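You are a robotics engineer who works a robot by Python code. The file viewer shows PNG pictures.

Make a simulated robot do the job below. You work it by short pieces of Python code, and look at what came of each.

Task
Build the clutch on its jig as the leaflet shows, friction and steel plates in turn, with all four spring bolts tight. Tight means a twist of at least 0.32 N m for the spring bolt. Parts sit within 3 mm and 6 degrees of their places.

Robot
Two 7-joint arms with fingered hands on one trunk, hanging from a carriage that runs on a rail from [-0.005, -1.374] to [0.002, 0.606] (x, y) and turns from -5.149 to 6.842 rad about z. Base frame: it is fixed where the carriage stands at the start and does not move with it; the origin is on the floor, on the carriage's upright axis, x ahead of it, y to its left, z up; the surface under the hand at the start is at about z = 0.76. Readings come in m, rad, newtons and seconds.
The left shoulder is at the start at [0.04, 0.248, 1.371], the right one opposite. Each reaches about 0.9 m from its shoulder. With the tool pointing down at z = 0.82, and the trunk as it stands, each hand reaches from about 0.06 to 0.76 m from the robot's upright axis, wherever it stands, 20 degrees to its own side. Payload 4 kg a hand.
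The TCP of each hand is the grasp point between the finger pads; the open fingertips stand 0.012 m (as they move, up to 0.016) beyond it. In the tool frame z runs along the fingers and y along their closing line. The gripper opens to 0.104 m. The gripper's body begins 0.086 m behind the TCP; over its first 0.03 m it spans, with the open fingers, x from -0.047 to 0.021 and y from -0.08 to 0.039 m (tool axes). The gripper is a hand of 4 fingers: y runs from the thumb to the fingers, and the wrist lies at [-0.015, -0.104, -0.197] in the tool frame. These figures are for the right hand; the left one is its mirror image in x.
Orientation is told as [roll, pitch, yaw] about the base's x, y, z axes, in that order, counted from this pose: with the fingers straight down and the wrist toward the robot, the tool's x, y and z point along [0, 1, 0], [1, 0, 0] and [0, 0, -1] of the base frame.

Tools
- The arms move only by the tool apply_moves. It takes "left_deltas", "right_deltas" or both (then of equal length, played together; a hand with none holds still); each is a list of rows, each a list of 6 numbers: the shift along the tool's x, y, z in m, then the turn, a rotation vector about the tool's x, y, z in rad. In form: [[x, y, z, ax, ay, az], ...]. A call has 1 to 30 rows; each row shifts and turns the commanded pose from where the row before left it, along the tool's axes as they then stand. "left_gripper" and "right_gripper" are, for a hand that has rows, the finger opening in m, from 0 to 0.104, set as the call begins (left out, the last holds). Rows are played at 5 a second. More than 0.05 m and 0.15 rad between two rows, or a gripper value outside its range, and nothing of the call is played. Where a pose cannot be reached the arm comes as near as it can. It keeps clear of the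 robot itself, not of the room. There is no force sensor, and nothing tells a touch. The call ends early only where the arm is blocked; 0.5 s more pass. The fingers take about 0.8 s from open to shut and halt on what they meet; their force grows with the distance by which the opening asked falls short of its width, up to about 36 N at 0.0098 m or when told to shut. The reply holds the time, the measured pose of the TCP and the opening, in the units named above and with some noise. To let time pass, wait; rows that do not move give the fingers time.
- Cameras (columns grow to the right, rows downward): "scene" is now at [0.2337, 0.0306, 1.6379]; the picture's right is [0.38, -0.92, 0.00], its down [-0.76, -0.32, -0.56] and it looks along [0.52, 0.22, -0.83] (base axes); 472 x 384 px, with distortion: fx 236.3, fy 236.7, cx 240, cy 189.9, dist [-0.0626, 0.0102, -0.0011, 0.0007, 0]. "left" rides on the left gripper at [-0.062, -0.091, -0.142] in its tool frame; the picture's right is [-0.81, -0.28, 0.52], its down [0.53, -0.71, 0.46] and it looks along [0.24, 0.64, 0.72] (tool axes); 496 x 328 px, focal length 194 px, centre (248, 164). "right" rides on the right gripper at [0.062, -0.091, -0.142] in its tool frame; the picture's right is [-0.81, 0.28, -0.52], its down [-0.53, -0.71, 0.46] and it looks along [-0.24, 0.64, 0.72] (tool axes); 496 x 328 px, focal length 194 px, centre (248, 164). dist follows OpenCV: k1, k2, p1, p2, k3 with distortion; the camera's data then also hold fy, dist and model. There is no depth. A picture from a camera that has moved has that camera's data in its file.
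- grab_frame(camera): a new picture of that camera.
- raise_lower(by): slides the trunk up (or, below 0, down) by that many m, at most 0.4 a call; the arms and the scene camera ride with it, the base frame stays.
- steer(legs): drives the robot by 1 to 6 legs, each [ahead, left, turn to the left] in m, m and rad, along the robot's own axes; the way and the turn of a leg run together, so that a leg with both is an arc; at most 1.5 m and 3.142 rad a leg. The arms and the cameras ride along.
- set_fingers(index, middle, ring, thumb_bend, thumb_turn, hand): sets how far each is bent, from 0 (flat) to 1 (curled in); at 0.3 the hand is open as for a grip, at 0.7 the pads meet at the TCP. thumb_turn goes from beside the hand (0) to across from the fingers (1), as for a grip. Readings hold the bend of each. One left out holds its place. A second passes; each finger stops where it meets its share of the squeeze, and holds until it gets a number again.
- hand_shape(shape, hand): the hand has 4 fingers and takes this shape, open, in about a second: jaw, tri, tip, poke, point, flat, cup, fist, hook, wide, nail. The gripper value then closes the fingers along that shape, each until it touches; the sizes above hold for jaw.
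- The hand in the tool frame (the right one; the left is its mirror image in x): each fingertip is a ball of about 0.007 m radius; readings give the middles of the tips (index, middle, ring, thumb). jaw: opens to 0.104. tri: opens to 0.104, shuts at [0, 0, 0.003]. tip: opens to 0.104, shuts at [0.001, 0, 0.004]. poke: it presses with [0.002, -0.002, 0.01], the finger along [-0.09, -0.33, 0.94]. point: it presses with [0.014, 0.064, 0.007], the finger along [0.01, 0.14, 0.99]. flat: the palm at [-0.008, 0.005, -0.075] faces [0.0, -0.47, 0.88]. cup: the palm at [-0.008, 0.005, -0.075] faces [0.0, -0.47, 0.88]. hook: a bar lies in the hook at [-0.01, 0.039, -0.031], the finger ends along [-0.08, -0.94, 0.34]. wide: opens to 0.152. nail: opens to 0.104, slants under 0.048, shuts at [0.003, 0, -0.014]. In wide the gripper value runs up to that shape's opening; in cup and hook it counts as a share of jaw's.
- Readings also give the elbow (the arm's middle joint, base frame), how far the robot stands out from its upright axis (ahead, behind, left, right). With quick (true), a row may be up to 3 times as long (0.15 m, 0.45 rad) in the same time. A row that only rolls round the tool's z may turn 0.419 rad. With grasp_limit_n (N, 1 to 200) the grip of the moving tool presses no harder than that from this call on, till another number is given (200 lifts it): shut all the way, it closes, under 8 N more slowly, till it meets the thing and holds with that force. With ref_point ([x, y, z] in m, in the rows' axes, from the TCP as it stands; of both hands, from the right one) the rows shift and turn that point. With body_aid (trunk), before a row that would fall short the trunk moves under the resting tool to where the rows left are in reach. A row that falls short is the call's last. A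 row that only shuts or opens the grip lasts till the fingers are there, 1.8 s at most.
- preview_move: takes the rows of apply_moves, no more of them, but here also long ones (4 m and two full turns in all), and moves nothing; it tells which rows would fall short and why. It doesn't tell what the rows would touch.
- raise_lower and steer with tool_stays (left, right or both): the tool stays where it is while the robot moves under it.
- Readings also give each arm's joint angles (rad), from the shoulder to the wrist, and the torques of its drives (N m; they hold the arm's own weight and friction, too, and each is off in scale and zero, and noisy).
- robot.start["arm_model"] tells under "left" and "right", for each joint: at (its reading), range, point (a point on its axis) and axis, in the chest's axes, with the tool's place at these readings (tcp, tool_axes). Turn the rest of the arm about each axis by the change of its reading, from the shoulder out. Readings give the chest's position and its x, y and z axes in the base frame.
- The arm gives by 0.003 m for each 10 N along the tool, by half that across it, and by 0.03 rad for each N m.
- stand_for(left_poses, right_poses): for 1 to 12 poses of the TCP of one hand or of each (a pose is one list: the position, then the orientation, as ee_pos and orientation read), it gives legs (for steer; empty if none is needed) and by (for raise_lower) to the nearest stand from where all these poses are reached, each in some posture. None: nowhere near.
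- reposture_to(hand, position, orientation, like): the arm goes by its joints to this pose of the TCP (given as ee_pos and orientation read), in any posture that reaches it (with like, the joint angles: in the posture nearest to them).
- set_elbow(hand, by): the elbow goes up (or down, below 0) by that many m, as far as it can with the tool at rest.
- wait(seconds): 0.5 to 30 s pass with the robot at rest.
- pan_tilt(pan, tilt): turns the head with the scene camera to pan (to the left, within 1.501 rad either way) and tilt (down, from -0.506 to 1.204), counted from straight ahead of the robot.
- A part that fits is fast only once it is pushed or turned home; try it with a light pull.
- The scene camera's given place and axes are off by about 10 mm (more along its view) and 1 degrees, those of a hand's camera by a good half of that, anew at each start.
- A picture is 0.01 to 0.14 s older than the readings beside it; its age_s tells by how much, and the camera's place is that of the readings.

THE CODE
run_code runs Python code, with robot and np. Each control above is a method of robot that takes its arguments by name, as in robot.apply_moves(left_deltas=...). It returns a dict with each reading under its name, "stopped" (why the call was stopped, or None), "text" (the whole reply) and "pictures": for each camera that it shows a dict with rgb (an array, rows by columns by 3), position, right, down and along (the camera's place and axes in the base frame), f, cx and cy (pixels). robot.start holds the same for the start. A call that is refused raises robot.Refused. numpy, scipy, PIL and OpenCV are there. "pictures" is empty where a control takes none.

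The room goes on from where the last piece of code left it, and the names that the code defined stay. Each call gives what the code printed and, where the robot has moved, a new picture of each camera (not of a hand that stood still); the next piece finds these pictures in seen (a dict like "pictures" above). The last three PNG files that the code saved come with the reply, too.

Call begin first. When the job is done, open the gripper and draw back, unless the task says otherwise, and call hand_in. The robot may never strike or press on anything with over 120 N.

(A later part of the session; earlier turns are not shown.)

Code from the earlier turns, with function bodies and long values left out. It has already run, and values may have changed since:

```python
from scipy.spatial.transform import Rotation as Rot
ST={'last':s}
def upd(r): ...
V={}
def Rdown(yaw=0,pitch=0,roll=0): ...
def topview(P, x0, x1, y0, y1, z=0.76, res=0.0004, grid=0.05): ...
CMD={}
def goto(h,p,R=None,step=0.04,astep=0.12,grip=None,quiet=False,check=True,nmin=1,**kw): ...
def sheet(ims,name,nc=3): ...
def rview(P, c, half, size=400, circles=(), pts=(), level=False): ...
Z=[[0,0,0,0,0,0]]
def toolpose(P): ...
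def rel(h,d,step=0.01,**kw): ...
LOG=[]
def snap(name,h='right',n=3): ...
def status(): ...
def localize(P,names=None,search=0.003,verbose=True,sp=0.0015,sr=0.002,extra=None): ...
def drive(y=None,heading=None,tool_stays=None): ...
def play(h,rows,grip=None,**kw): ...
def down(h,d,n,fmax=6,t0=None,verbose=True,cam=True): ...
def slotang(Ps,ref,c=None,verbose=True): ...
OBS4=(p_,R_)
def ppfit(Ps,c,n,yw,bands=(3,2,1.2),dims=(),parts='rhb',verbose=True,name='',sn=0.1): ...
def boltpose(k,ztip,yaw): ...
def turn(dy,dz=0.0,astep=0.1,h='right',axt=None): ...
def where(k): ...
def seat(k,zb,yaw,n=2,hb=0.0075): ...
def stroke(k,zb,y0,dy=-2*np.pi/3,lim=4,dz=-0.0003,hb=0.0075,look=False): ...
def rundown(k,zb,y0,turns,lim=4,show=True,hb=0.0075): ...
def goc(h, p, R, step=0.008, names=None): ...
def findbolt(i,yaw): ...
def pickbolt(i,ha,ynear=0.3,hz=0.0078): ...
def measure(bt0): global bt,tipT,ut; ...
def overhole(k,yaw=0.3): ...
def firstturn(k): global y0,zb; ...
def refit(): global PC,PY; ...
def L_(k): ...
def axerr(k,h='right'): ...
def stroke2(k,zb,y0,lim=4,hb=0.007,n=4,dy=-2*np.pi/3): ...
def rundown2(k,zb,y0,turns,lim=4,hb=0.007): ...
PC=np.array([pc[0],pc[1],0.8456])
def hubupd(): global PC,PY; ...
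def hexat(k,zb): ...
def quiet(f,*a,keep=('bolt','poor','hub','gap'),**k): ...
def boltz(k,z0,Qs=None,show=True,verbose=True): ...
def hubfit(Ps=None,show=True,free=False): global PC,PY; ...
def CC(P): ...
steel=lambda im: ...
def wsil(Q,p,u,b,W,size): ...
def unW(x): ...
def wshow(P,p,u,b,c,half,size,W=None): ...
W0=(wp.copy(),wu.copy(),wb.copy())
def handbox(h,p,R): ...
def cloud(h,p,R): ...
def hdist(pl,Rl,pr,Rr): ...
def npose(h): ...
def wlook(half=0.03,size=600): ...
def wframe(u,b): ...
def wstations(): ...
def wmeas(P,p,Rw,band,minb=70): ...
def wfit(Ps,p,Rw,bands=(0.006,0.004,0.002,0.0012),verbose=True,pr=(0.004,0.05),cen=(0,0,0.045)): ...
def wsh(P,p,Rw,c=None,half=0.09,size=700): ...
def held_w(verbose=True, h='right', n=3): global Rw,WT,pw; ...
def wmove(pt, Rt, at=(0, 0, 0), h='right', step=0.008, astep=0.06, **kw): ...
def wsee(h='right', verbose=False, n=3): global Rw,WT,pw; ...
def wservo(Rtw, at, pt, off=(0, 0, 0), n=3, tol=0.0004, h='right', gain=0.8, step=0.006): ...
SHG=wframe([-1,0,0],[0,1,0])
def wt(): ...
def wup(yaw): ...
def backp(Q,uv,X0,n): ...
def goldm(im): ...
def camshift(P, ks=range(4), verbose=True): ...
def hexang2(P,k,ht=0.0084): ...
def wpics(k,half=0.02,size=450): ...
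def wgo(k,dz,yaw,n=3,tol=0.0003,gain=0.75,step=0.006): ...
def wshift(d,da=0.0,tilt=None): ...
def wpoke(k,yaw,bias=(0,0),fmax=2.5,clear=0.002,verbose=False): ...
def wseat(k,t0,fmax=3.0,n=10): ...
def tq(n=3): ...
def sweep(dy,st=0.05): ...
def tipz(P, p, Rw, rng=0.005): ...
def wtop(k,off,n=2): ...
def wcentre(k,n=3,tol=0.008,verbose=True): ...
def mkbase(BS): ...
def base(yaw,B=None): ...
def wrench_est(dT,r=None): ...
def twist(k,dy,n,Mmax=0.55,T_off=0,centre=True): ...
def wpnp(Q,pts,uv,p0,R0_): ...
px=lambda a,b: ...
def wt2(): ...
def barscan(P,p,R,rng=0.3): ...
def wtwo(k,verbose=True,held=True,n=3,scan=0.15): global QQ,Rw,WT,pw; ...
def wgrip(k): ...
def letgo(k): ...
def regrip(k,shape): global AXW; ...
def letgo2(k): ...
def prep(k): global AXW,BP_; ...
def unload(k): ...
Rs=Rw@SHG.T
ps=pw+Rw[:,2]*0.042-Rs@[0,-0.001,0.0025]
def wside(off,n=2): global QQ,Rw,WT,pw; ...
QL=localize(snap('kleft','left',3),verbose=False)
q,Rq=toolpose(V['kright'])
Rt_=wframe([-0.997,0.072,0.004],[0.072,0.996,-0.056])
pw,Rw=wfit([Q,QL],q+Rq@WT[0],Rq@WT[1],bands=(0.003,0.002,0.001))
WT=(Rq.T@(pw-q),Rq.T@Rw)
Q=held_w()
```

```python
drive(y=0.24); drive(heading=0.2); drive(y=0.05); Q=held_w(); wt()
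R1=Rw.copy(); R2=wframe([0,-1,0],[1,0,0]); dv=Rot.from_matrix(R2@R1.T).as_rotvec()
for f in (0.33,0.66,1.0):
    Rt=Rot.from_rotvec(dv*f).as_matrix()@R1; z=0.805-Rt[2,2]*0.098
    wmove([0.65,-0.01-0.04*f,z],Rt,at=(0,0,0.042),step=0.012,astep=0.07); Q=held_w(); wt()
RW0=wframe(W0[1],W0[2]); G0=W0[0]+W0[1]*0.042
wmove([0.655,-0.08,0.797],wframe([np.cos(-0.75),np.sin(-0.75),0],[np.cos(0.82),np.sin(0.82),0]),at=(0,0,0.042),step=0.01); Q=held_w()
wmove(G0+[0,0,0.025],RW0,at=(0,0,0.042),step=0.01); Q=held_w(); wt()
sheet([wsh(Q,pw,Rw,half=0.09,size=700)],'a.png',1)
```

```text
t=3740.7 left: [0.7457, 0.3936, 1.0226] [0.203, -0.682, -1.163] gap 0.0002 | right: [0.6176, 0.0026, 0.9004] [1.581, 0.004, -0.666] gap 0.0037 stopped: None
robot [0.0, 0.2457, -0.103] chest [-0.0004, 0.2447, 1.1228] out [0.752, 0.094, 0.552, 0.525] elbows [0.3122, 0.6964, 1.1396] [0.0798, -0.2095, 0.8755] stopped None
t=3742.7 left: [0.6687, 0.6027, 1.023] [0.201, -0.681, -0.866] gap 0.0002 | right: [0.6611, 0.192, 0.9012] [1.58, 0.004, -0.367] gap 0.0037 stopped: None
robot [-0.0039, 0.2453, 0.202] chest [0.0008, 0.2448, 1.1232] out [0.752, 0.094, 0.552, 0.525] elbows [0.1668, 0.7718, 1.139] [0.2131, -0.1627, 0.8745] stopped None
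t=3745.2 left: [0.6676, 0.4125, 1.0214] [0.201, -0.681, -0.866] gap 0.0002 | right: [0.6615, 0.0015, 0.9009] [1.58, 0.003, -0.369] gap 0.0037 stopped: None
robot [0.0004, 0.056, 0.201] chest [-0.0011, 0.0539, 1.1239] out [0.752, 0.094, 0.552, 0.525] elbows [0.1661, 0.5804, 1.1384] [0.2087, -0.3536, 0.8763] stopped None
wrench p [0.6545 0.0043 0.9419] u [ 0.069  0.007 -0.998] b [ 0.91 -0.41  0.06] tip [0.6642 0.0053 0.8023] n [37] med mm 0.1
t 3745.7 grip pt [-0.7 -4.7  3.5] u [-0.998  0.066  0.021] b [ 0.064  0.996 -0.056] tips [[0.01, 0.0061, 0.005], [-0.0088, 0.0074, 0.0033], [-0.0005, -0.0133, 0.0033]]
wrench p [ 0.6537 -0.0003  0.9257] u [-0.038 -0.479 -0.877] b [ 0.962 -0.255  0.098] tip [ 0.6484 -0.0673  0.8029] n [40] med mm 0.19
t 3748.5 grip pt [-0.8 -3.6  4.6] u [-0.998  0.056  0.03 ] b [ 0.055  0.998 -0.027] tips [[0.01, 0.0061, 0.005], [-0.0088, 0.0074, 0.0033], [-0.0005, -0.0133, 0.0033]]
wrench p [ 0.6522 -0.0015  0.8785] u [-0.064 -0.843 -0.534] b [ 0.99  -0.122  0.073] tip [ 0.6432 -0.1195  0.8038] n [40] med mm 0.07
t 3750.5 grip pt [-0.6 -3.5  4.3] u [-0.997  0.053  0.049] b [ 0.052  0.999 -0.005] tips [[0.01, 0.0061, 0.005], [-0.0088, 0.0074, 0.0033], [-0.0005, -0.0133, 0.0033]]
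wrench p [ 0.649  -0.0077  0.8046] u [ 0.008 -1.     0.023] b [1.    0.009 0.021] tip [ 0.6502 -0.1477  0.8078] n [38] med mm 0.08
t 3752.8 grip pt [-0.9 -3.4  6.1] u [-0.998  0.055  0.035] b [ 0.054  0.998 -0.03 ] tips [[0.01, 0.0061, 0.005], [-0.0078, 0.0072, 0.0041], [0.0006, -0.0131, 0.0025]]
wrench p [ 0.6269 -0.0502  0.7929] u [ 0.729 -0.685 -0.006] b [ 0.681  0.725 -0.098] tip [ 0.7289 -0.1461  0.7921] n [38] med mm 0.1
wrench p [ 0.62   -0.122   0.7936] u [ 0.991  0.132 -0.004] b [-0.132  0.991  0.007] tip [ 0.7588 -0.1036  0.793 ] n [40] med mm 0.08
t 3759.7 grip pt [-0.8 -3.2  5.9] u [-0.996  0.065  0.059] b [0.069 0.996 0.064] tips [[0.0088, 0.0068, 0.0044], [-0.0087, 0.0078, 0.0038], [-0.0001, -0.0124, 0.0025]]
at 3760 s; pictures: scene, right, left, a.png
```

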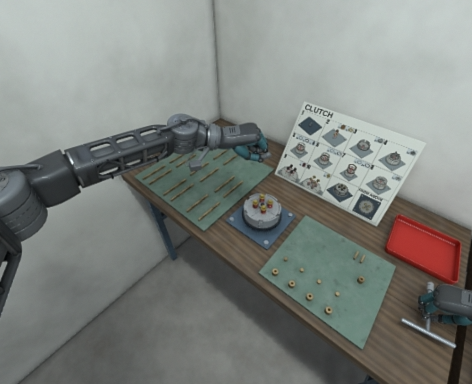

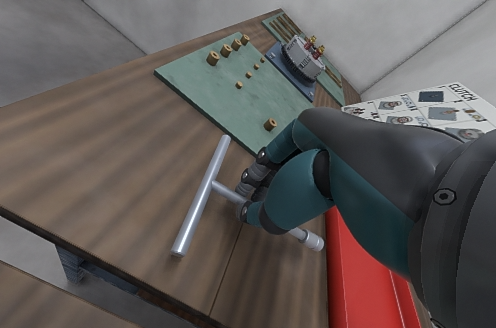

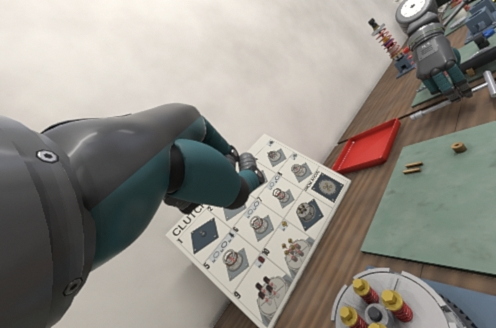

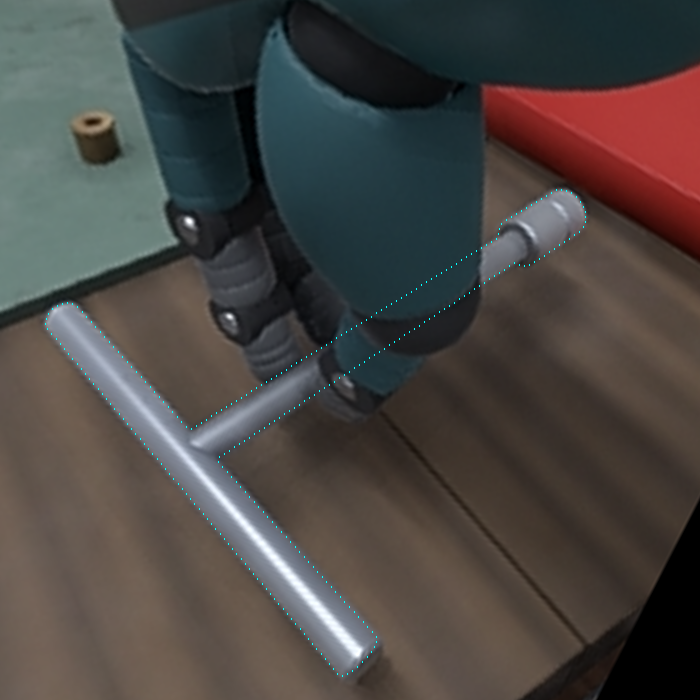

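```python
wmove(G0+[0,0,0.007],RW0,at=(0,0,0.042),step=0.005); Q=held_w()
t0=np.array(ST['last']['right_joint torques']); ok,t0=down('right',[0,0,-0.001],9,fmax=2.2,t0=t0); Q=held_w()
rel('right',[0,0,0.0008],quiet=True); play('right',Z*8,grip=0.024,grasp_limit_n=5); play('right',Z*2,grip=0.03,grasp_limit_n=200)
rel('right',[0,0,0.06],step=0.01,quiet=True); upd(robot.wait(seconds=1)); Q=wsee(verbose=True)
print('from start mm',((pw-W0[0])*1000).round(1),'deg',np.degrees(np.arctan2(Rw[1,2],Rw[0,2])-0.118).round(1))
sheet([wsh(Q,pw,Rw,half=0.10,size=700)],'a.png',1)
```

```text
wrench p [ 0.6214 -0.1192  0.7698] u [0.992 0.123 0.012] b [-0.123  0.992 -0.004] tip [ 0.7604 -0.1019  0.7715] n [39] med mm 0.08
  cmd z 0.7776 at [ 0.6617 -0.1097  0.7763] F [-0.6 -0.3  1. ]
  cmd z 0.7766 at [ 0.6617 -0.1102  0.7753] F [-0.5 -0.5  0.8]
  cmd z 0.7756 at [ 0.6611 -0.1101  0.7737] F [ 0.1 -0.2  0.3]
  cmd z 0.7746 at [ 0.662  -0.1096  0.7736] F [-0.6 -0.3  0.9]
  cmd z 0.7736 at [ 0.6618 -0.111   0.7725] F [-0.4 -0.   1.7]
  cmd z 0.7726 at [ 0.6613 -0.1094  0.7718] F [-0.5 -0.1  4.1]
  contact
wrench p [ 0.6209 -0.117   0.7645] u [0.994 0.112 0.008] b [-0.112  0.994  0.004] tip [ 0.76   -0.1013  0.7657] n [40] med mm 0.07
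wrench p [ 0.6221 -0.1181  0.7651] u [0.994 0.105 0.018] b [-0.105  0.994  0.009] tip [ 0.7613 -0.1034  0.7676] n [46] med mm 0.08
from start mm [0.  1.4 0.2] deg -0.8
at 3770 s; pictures: scene, right, a.png
```

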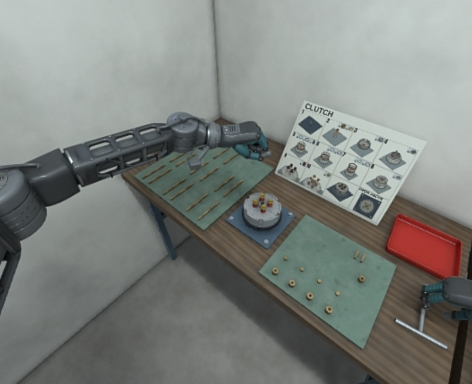

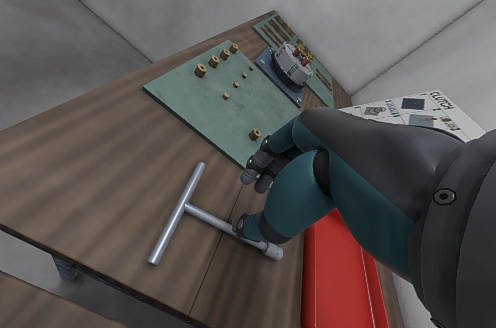

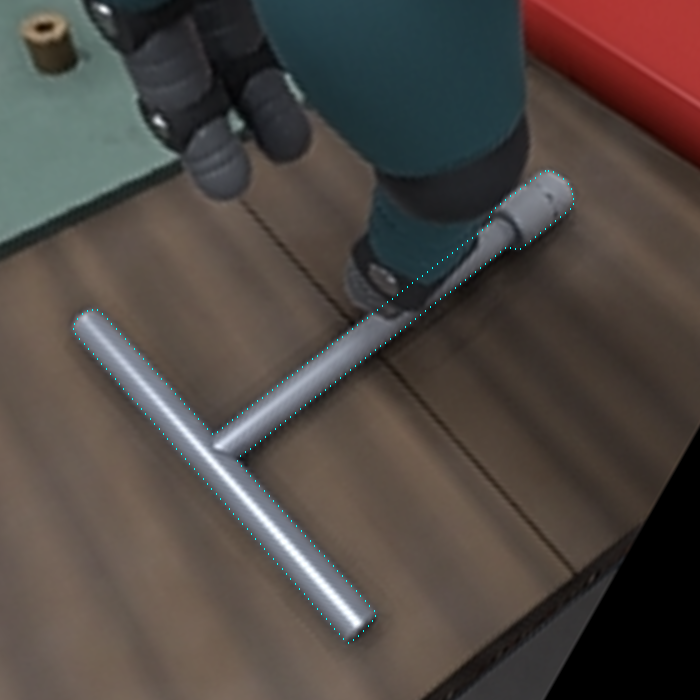

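```python
goto('right',[0.62,-0.05,0.93],Rdown(0.5),quiet=True)
drive(y=0.24); drive(heading=-0.10); drive(y=0.412)
upd(robot.hand_shape(shape='tip',hand='right')); play('right',Z,grip=0.018)
goto('left',OBS4[0]+[-0.01,0.04,0.04],OBS4[1],quiet=True); goto('left',*OBS4,quiet=True)
FV=[]
for p,yw_ in (([0.69,0.33,0.91],0.3),([0.70,0.36,0.90],1.2),([0.64,0.31,0.90],-0.6)):
    goto('right',p,Rdown(yw_),quiet=True); upd(robot.wait(seconds=0.5)); FV.append(localize(snap('f%d'%len(FV),'right',5),verbose=False))
QL=localize(snap('kleft','left',5),verbose=False); FV.append(QL)
ims=[]; hubfit(FV[:3],show=False,free=True)
sheet([rview(P,[0.665,0.403,0.825],0.085,800) for P in FV],'a.png',2)
```

```text
t=3774.8 left: [0.67, 0.5928, 1.0233] [0.204, -0.681, -0.87] gap 0.0002 | right: [0.6195, 0.1317, 0.9302] [0.0, 0.001, 0.489] gap 0.0296 stopped: None
robot [0.0028, 0.2348, 0.197] chest [0.0009, 0.2386, 1.1188] out [0.753, 0.094, 0.552, 0.58] elbows [0.1691, 0.7612, 1.1357] [0.3275, -0.2173, 1.1179] stopped None
t=3777.1 left: [0.7454, 0.386, 1.0237] [0.205, -0.682, -1.161] gap 0.0002 | right: [0.564, -0.0423, 0.9292] [0.0, 0.001, 0.198] gap 0.0296 stopped: None
robot [-0.0016, 0.2394, -0.101] chest [0.0006, 0.2388, 1.118] out [0.752, 0.094, 0.552, 0.58] elbows [0.3103, 0.6921, 1.1366] [0.1856, -0.2918, 1.1201] stopped None
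t=3779.7 left: [0.7467, 0.559, 1.023] [0.205, -0.682, -1.163] gap 0.0002 | right: [0.5637, 0.1302, 0.9306] [-0.002, 0.001, 0.198] gap 0.0296 stopped: None
robot [0.0027, 0.4119, -0.098] chest [0.0028, 0.4101, 1.1193] out [0.752, 0.094, 0.552, 0.58] elbows [0.3111, 0.8665, 1.1367] [0.1858, -0.1179, 1.1183] stopped None
hub turned deg 0.1 PY -3.2 [0.6651 0.4035 0.8456]
at 3795 s; pictures: scene, right, left, a.png
```

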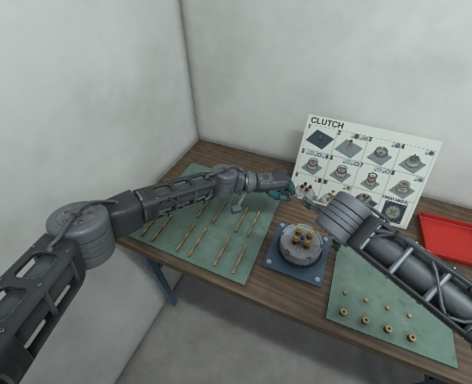

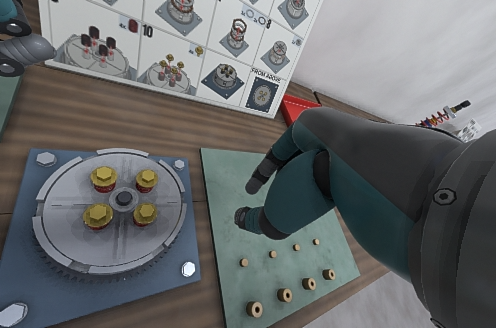

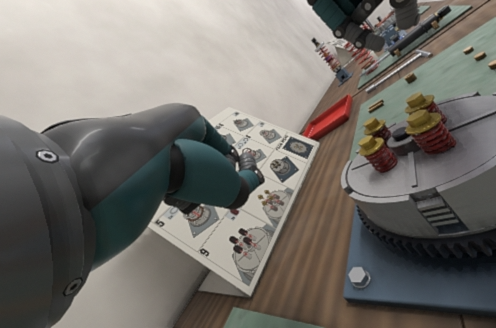

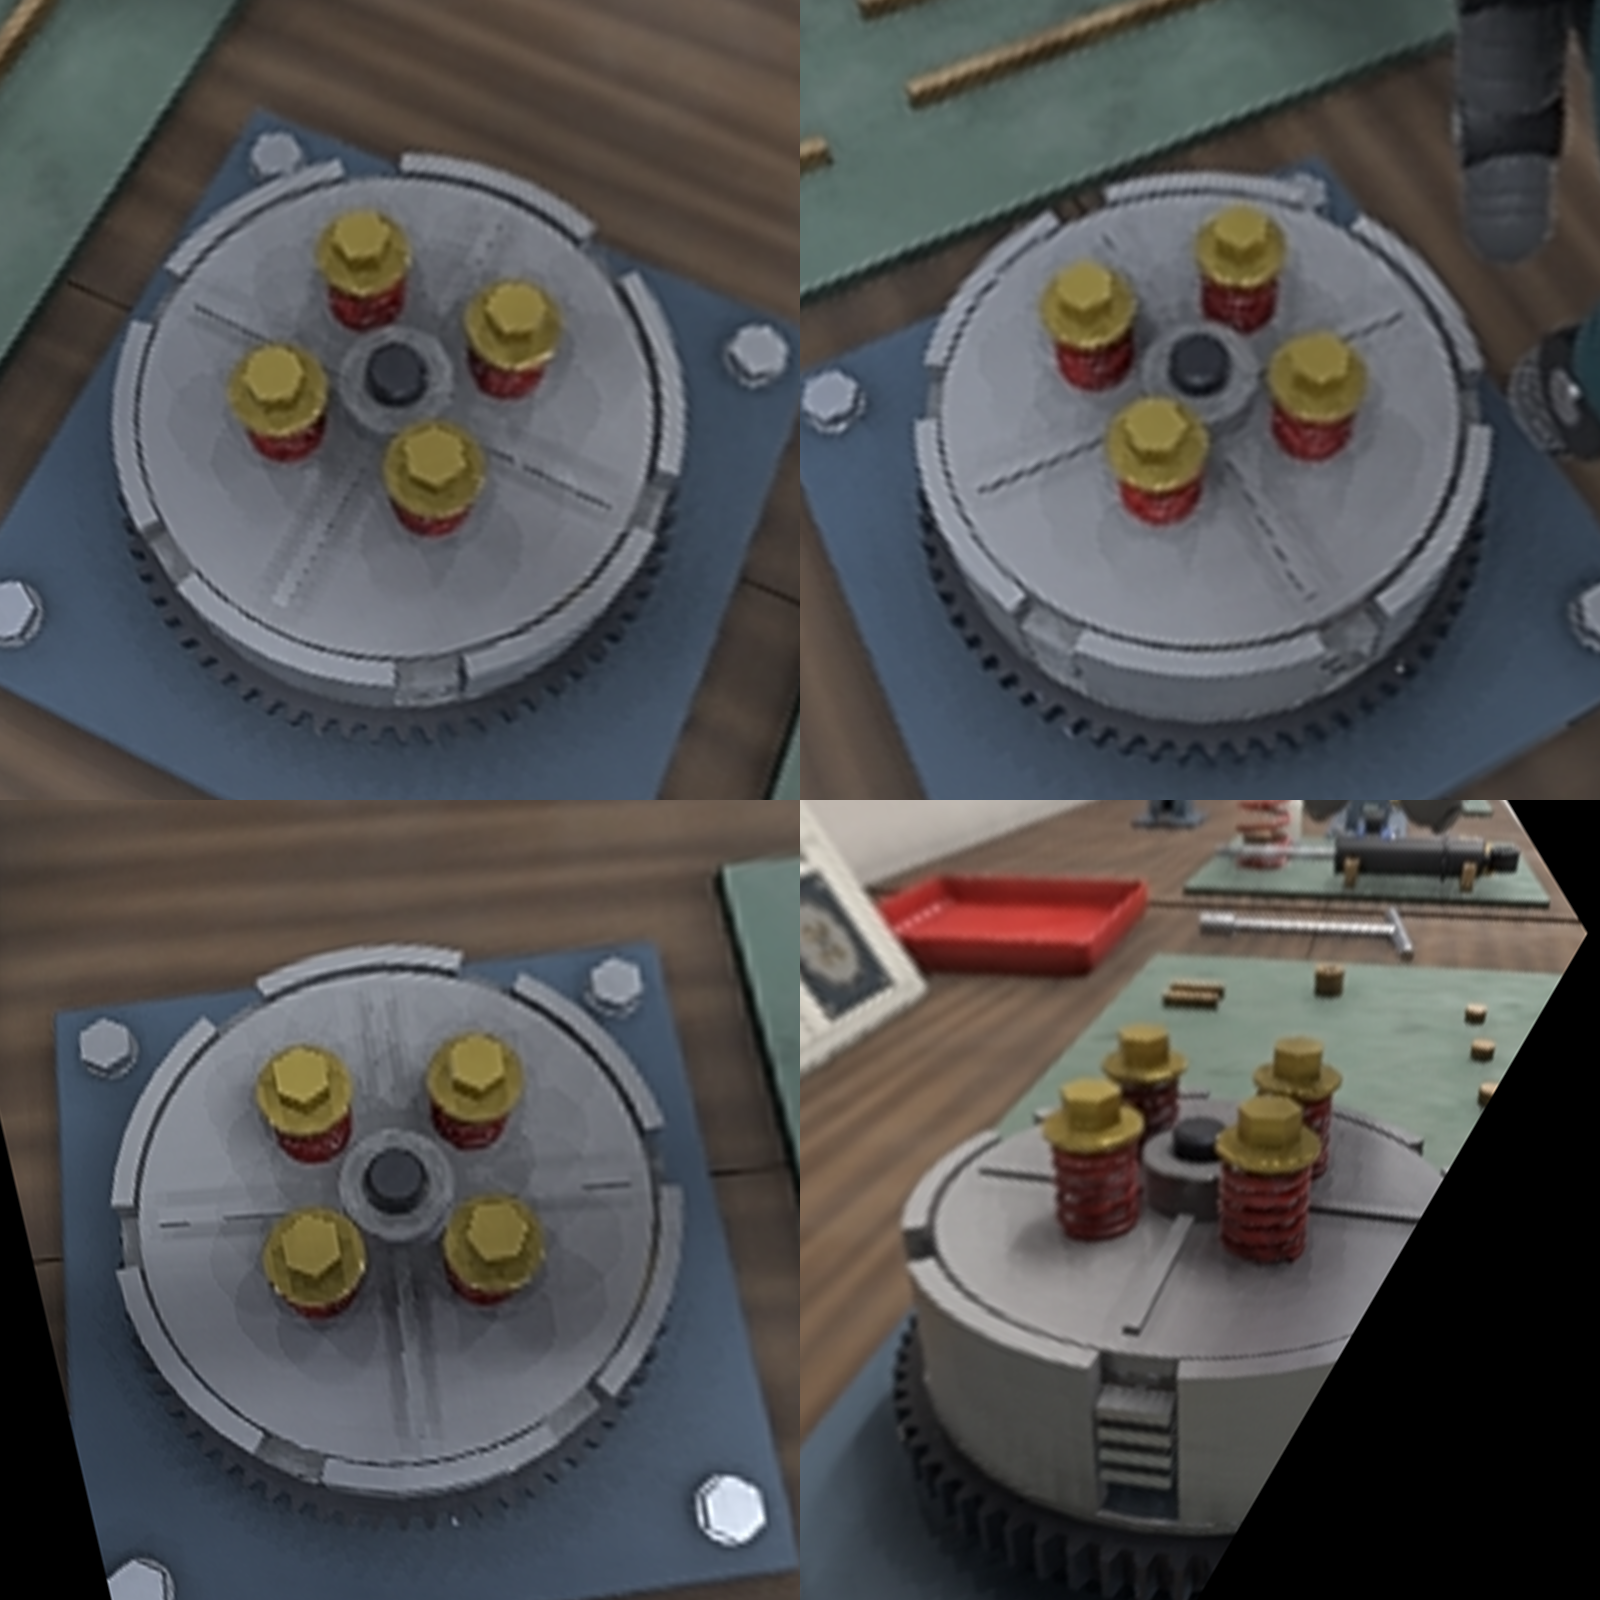

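```python
slotang(FV[:3],-30)
ppfit(FV[:3],[0.665,0.4035,0.8252],[0,0,1],np.radians(-3))
for P_ in FV[:3]:
    Qc=camshift(P_,verbose=False); print('hex',np.degrees([hexang2(Qc,k) for k in range(4)]).round())
QLc=camshift(QL); ims=[]
for k in range(4): boltz(k,PC[2]+0.001,Qs={'left':QLc},show=False)
for n_,zt in (('j1',None),):
    for z_ in (0.803,0.806):
        ims.append(topview(CC(V['j1']),0.645,0.685,0.3835,0.4235,z=z_,res=0.00008,grid=0))
ims.append(topview(CC(LOG[25]),0.645,0.685,0.3835,0.4235,z=0.805,res=0.00008,grid=0))
sheet(ims,'a.png',3)
sheet([topview(FV[2],0.57,0.76,0.308,0.498,z=0.825,res=0.00025,grid=0),rview(FV[2],[0.905,0.20,0.80],0.05,760)],'b.png',2)
```

```text
slot angle [(np.float64(-29.05), np.float64(2.93)), (np.float64(-28.8), np.float64(2.78)), (np.float64(-28.95), np.float64(2.85))]
 c [0.6654 0.4039 0.8247] n [0.002 0.001] yaw -2.93 pts 459 inl 0.83 [[120, 3, 4, 10, 4, 15], [116, 4, 3, 6, 4, 12], [120, 6, 4, 9, 4, 9]] {}
hex [32. 32.  0. 28.]
hex [26. 34.  0. 22.]
hex [30. 34.  2. 26.]
camshift mm [ 0.8 -0.1]
bolt 0 flange underside above post mm 1.4 dx 0.0004
bolt 1 flange underside above post mm 1.2 dx -0.0008
bolt 2 flange underside above post mm -1.2 dx -0.0008
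bolt 3 flange underside above post mm 0.6 dx -0.0004
Traceback (most recent call last):
  File "code411", line 12, in <module>
    sheet([topview(FV[2],0.57,0.76,0.308,0.498,z=0.825,res=0.00025,grid=0),rview(FV[2],[0.905,0.20,0.80],0.05,760)],'b.png',2)
    ~~~~~^^^^^^^^^^^^^^^^^^^^^^^^^^^^^^^^^^^^^^^^^^^^^^^^^^^^^^^^^^^^^^^^^^^^^^^^^^^^^^^^^^^^^^^^^^^^^^^^^^^^^^^^^^^^^^^^^^^^^
  File "code18", line 14, in sheet
    save(np.vstack([np.hstack(ims[i:i+nc]) for i in range(0,len(ims),nc)]),name)
                    ~~~~~~~~~^^^^^^^^^^^^^
ValueError: all the input array dimensions except for the concatenation axis must match exactly, but along dimension 0, the array at index 0 has size 761 and the array at index 1 has size 760
at 3795 s; pictures: a.png
```

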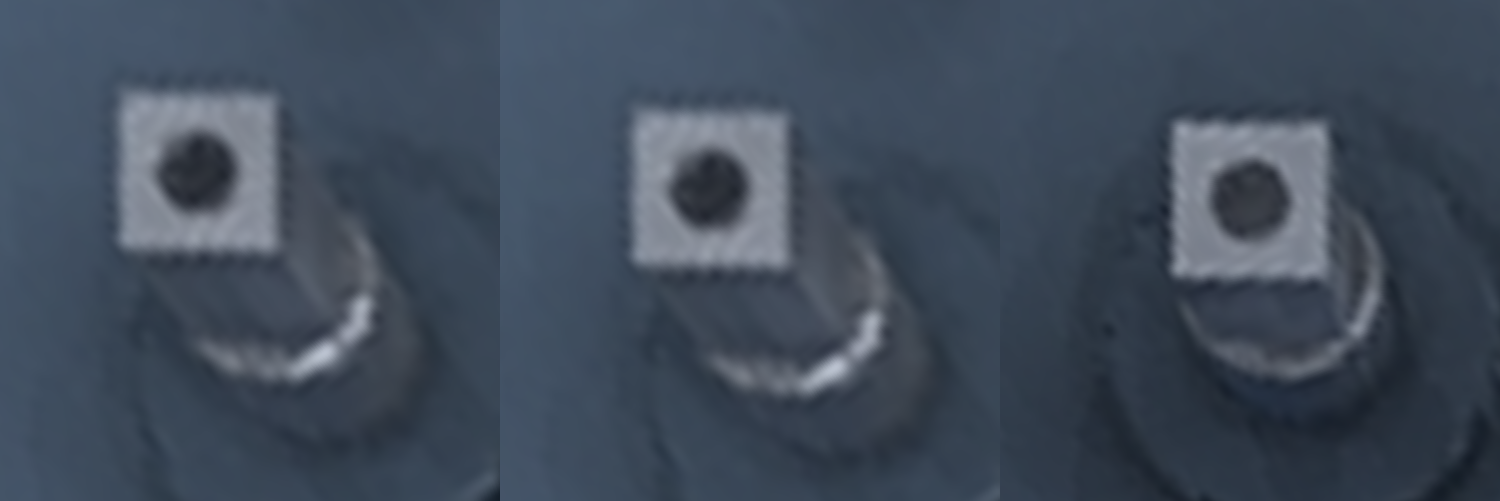

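```python
import inspect
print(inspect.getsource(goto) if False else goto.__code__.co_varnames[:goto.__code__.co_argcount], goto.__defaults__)
try:
    status()
except Exception as e:
    print('status err', e)
print(OBS4)
r=robot.wait(seconds=0.5)
print(r['text'])
```

```text
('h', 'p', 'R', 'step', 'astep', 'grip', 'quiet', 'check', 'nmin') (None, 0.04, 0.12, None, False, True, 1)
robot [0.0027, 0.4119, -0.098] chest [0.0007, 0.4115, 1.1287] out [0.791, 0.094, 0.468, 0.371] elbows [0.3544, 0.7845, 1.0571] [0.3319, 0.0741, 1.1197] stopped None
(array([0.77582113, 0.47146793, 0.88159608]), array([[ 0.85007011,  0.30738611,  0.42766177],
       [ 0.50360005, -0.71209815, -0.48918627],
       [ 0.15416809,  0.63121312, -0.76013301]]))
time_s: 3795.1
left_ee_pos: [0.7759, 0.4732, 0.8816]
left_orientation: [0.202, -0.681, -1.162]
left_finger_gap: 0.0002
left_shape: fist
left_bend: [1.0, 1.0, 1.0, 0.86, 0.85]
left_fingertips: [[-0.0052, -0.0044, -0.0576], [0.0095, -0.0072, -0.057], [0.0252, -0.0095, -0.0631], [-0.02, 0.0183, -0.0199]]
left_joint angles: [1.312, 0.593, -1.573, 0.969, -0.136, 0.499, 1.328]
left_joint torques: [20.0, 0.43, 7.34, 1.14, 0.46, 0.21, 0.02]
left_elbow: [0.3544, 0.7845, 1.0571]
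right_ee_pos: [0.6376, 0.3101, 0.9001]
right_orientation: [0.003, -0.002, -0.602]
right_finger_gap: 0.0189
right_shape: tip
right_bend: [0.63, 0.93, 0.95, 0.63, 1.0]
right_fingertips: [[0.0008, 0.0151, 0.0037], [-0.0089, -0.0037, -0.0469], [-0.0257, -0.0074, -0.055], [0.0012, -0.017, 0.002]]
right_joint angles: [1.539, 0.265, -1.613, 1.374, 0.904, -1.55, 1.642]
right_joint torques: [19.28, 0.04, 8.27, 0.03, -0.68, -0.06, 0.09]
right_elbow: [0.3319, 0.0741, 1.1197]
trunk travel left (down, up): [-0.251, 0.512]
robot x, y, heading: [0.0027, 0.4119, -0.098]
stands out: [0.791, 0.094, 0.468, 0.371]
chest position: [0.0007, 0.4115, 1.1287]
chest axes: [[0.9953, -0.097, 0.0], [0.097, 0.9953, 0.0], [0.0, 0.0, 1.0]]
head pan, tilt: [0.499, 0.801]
at 3795 s; pictures: scene
```

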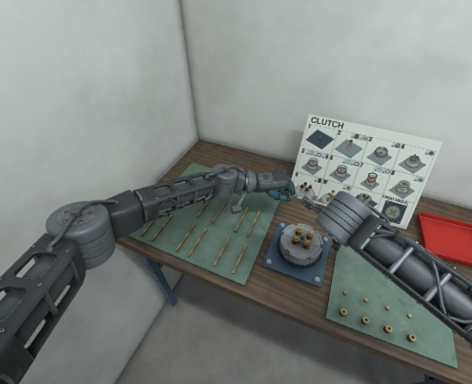

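```python
goto('right',np.array([0.635,0.30,0.99]),Rdown(-0.6))
goto('right',np.array([0.56,0.12,1.02]),Rdown(0.2))
status()
goto('left',OBS4[0]+np.array([-0.03,0.09,0.14]),OBS4[1])
status()
```

```text
t=3796.8 right [0.6335, 0.2971, 0.9873] [0.003, -0.002, -0.602] gap 0.0189 err mm [-1.5 -2.9 -2.7] mrad [ 1. -3. -2.]
t=3798.7 right [0.5585, 0.1197, 1.0197] [-0.002, -0.001, 0.201] gap 0.0189 err mm [-1.5 -0.3 -0.3] mrad [-2. -1.  1.]
robot [0.0027, 0.4119, -0.098] chest [0.0017, 0.4108, 1.1288] out [0.791, 0.094, 0.468, 0.586] elbows [0.3573, 0.7817, 1.0563] [0.1826, -0.1228, 1.1414] stopped None
t=3800.3 left [0.7475, 0.563, 1.022] [0.202, -0.681, -1.162] gap 0.0002 err mm [1.7 1.5 0.4] mrad [ 3. -1.  2.]
robot [0.0027, 0.4119, -0.098] chest [0.0015, 0.4103, 1.1288] out [0.753, 0.094, 0.551, 0.586] elbows [0.3133, 0.8634, 1.1396] [0.1798, -0.1207, 1.1414] stopped None
at 3800 s; pictures: scene, right, left
```

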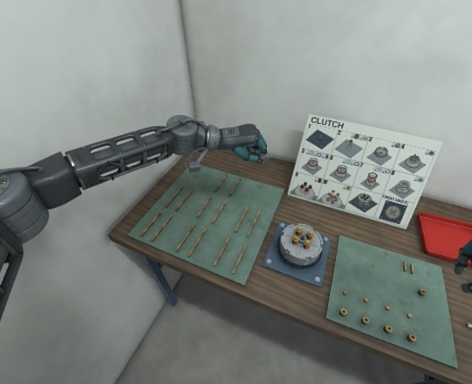

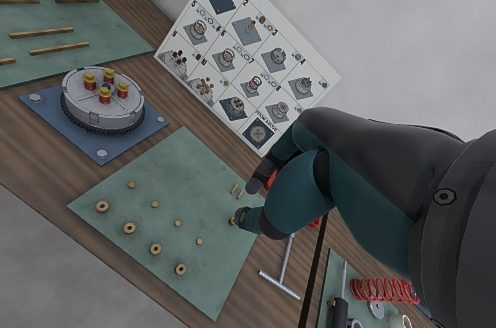

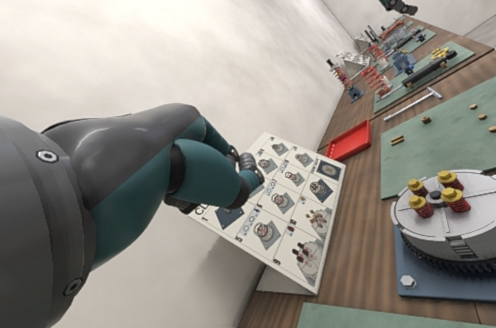

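```python
goto('left',OBS4[0]+np.array([-0.06,0.08,0.18]),OBS4[1])
status()
r=robot.hand_shape(shape='jaw',hand='left'); print(r['stopped'], r['left_finger_gap'])
r=robot.hand_shape(shape='jaw',hand='right'); print(r['stopped'], r['right_finger_gap'])
r=robot.wait(seconds=3)
print(r['text'])
from PIL import Image
f=robot.grab_frame(camera='scene')
im=f['pictures']['scene']['rgb']
Image.fromarray(im).resize((1416,1152),Image.LANCZOS).save('final_scene.png')
f=robot.grab_frame(camera='right')
im=f['pictures']['right']['rgb']
Image.fromarray(im).resize((1488,984),Image.LANCZOS).save('final_right.png')
```

```text
t=3801.1 left [0.7165, 0.5528, 1.0622] [0.202, -0.681, -1.162] gap 0.0002 err mm [0.7 1.3 0.6] mrad [ 3. -1.  2.]
robot [0.0027, 0.4119, -0.098] chest [0.0016, 0.4105, 1.1288] out [0.723, 0.094, 0.571, 0.585] elbows [0.2922, 0.8882, 1.1624] [0.1798, -0.1207, 1.1414] stopped None
None 0.0955
None 0.0953
time_s: 3806.0
left_ee_pos: [0.7162, 0.5529, 1.0623]
left_orientation: [0.202, -0.681, -1.162]
left_finger_gap: 0.0979
left_shape: jaw
left_bend: [0.3, 0.3, 0.3, 0.35, 0.97]
left_fingertips: [[-0.006, 0.0589, 0.0034], [0.0106, 0.059, 0.0037], [0.0267, 0.0594, 0.0], [0.0007, -0.0595, 0.0024]]
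left_joint angles: [1.765, 0.974, -1.794, 1.428, -0.297, 0.492, 1.758]
left_joint torques: [17.05, -2.14, 9.15, -0.66, 0.45, -0.2, 0.0]
left_elbow: [0.2922, 0.8882, 1.1624]
right_ee_pos: [0.5584, 0.1197, 1.02]
right_orientation: [-0.001, 0.001, 0.199]
right_finger_gap: 0.0977
right_shape: jaw
right_bend: [0.31, 0.3, 0.3, 0.34, 0.97]
right_fingertips: [[0.0052, 0.0567, 0.0031], [-0.0104, 0.0592, 0.0039], [-0.0287, 0.0603, 0.0005], [-0.0003, -0.0584, 0.0021]]
right_joint angles: [1.613, 1.035, -1.384, 1.847, 1.325, -1.22, 0.55]
right_joint torques: [14.84, -0.35, 9.07, -0.41, -0.31, 0.54, 0.08]
right_elbow: [0.1798, -0.1207, 1.1414]
trunk travel left (down, up): [-0.251, 0.512]
robot x, y, heading: [0.0027, 0.4119, -0.098]
stands out: [0.752, 0.094, 0.571, 0.585]
chest position: [0.0016, 0.4106, 1.1288]
chest axes: [[0.9953, -0.097, 0.0], [0.097, 0.9953, 0.0], [0.0, 0.0, 1.0]]
head pan, tilt: [0.499, 0.801]
at 3807 s; pictures: scene, right, left, final_scene.png, final_right.png
```

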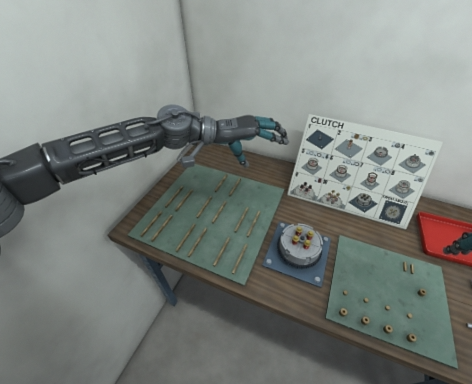

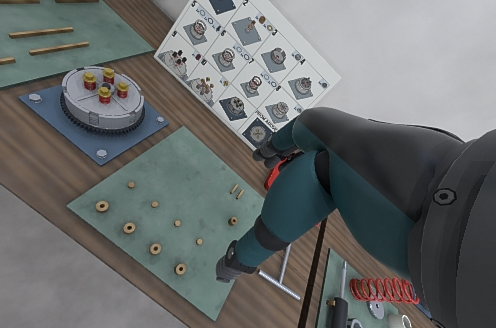

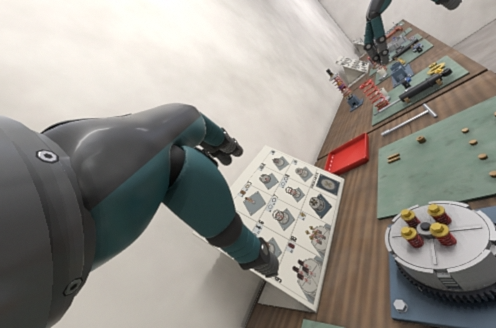

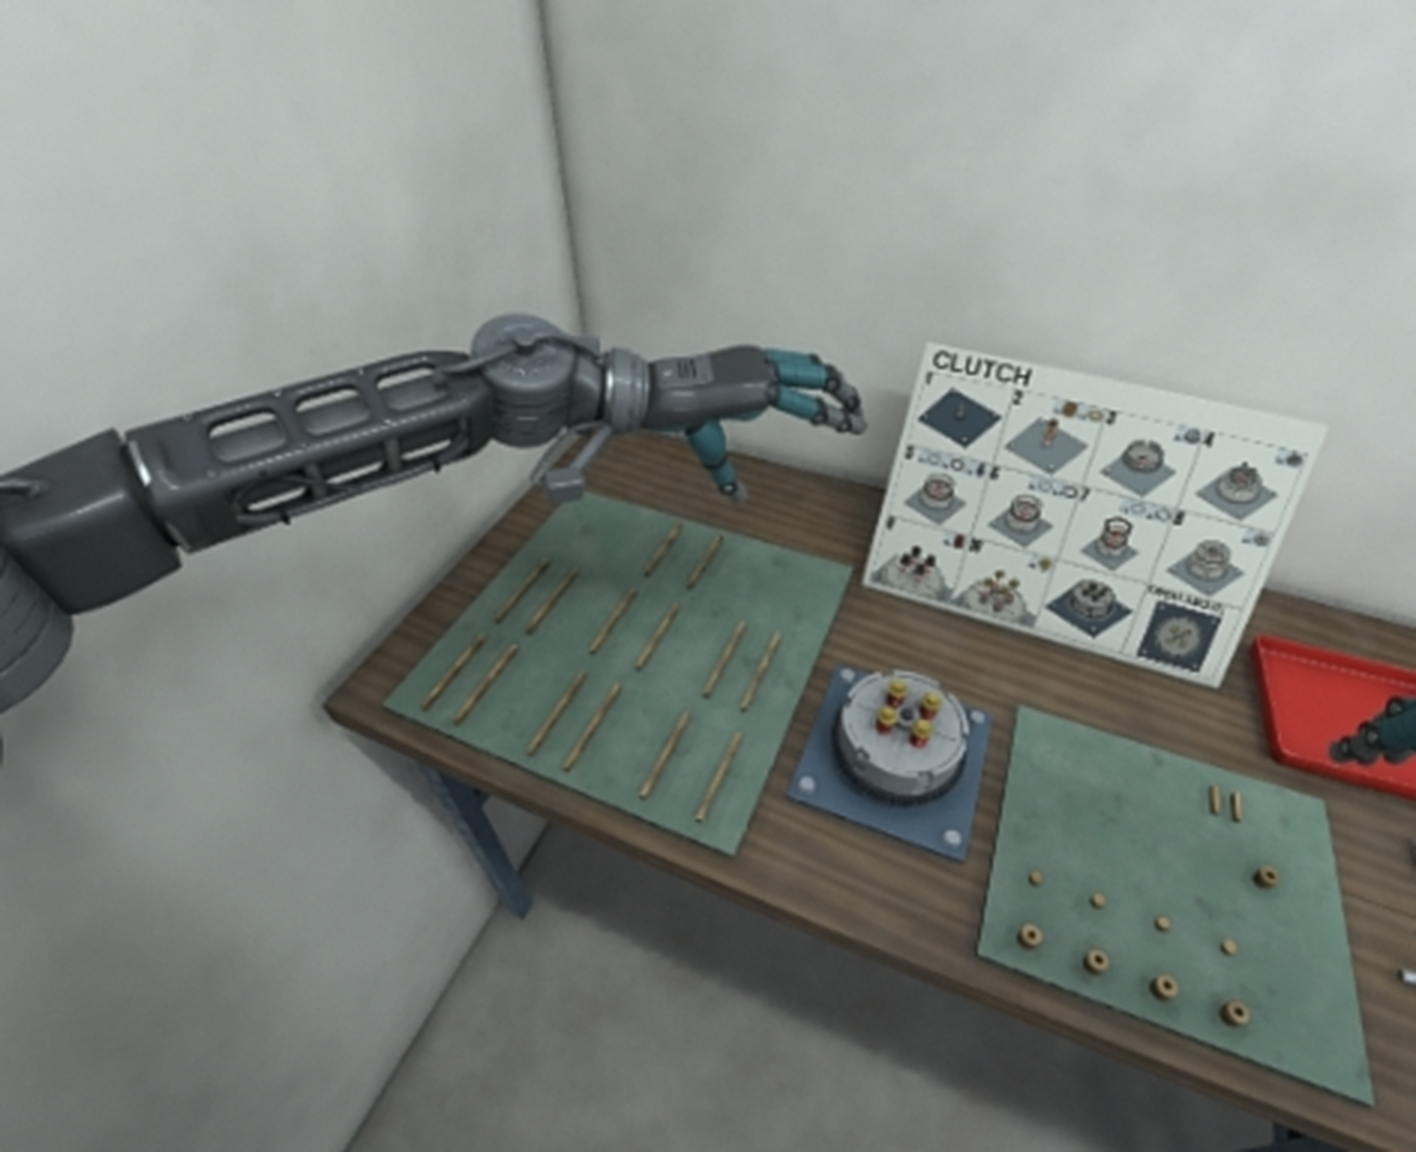

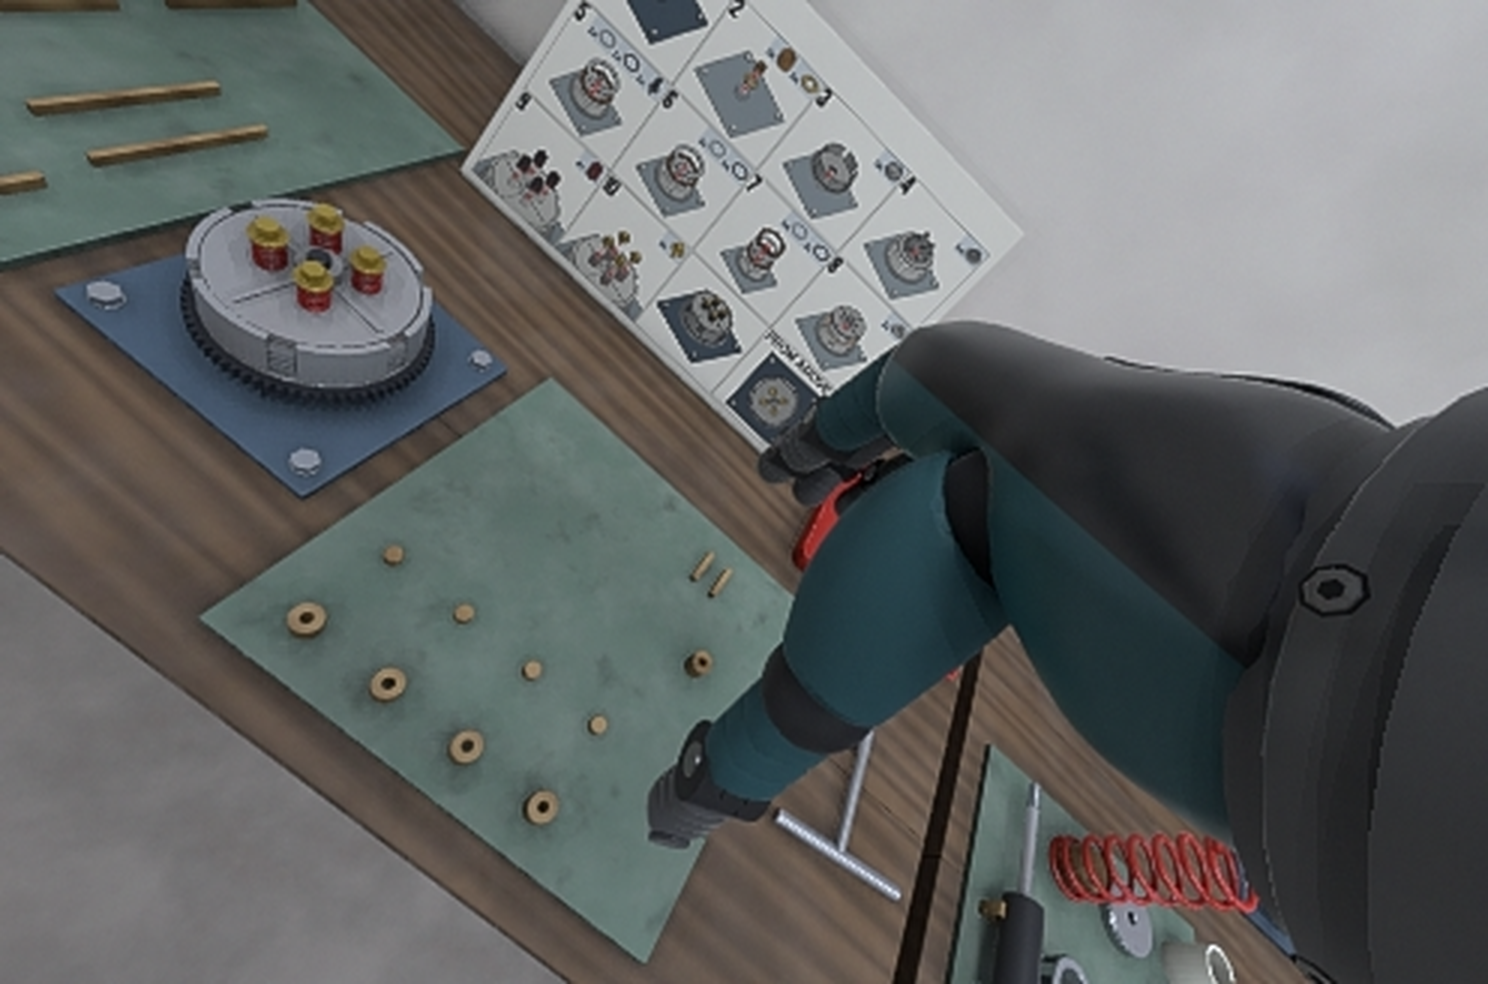

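Request:
hand_in()

```text
Handed in.
```

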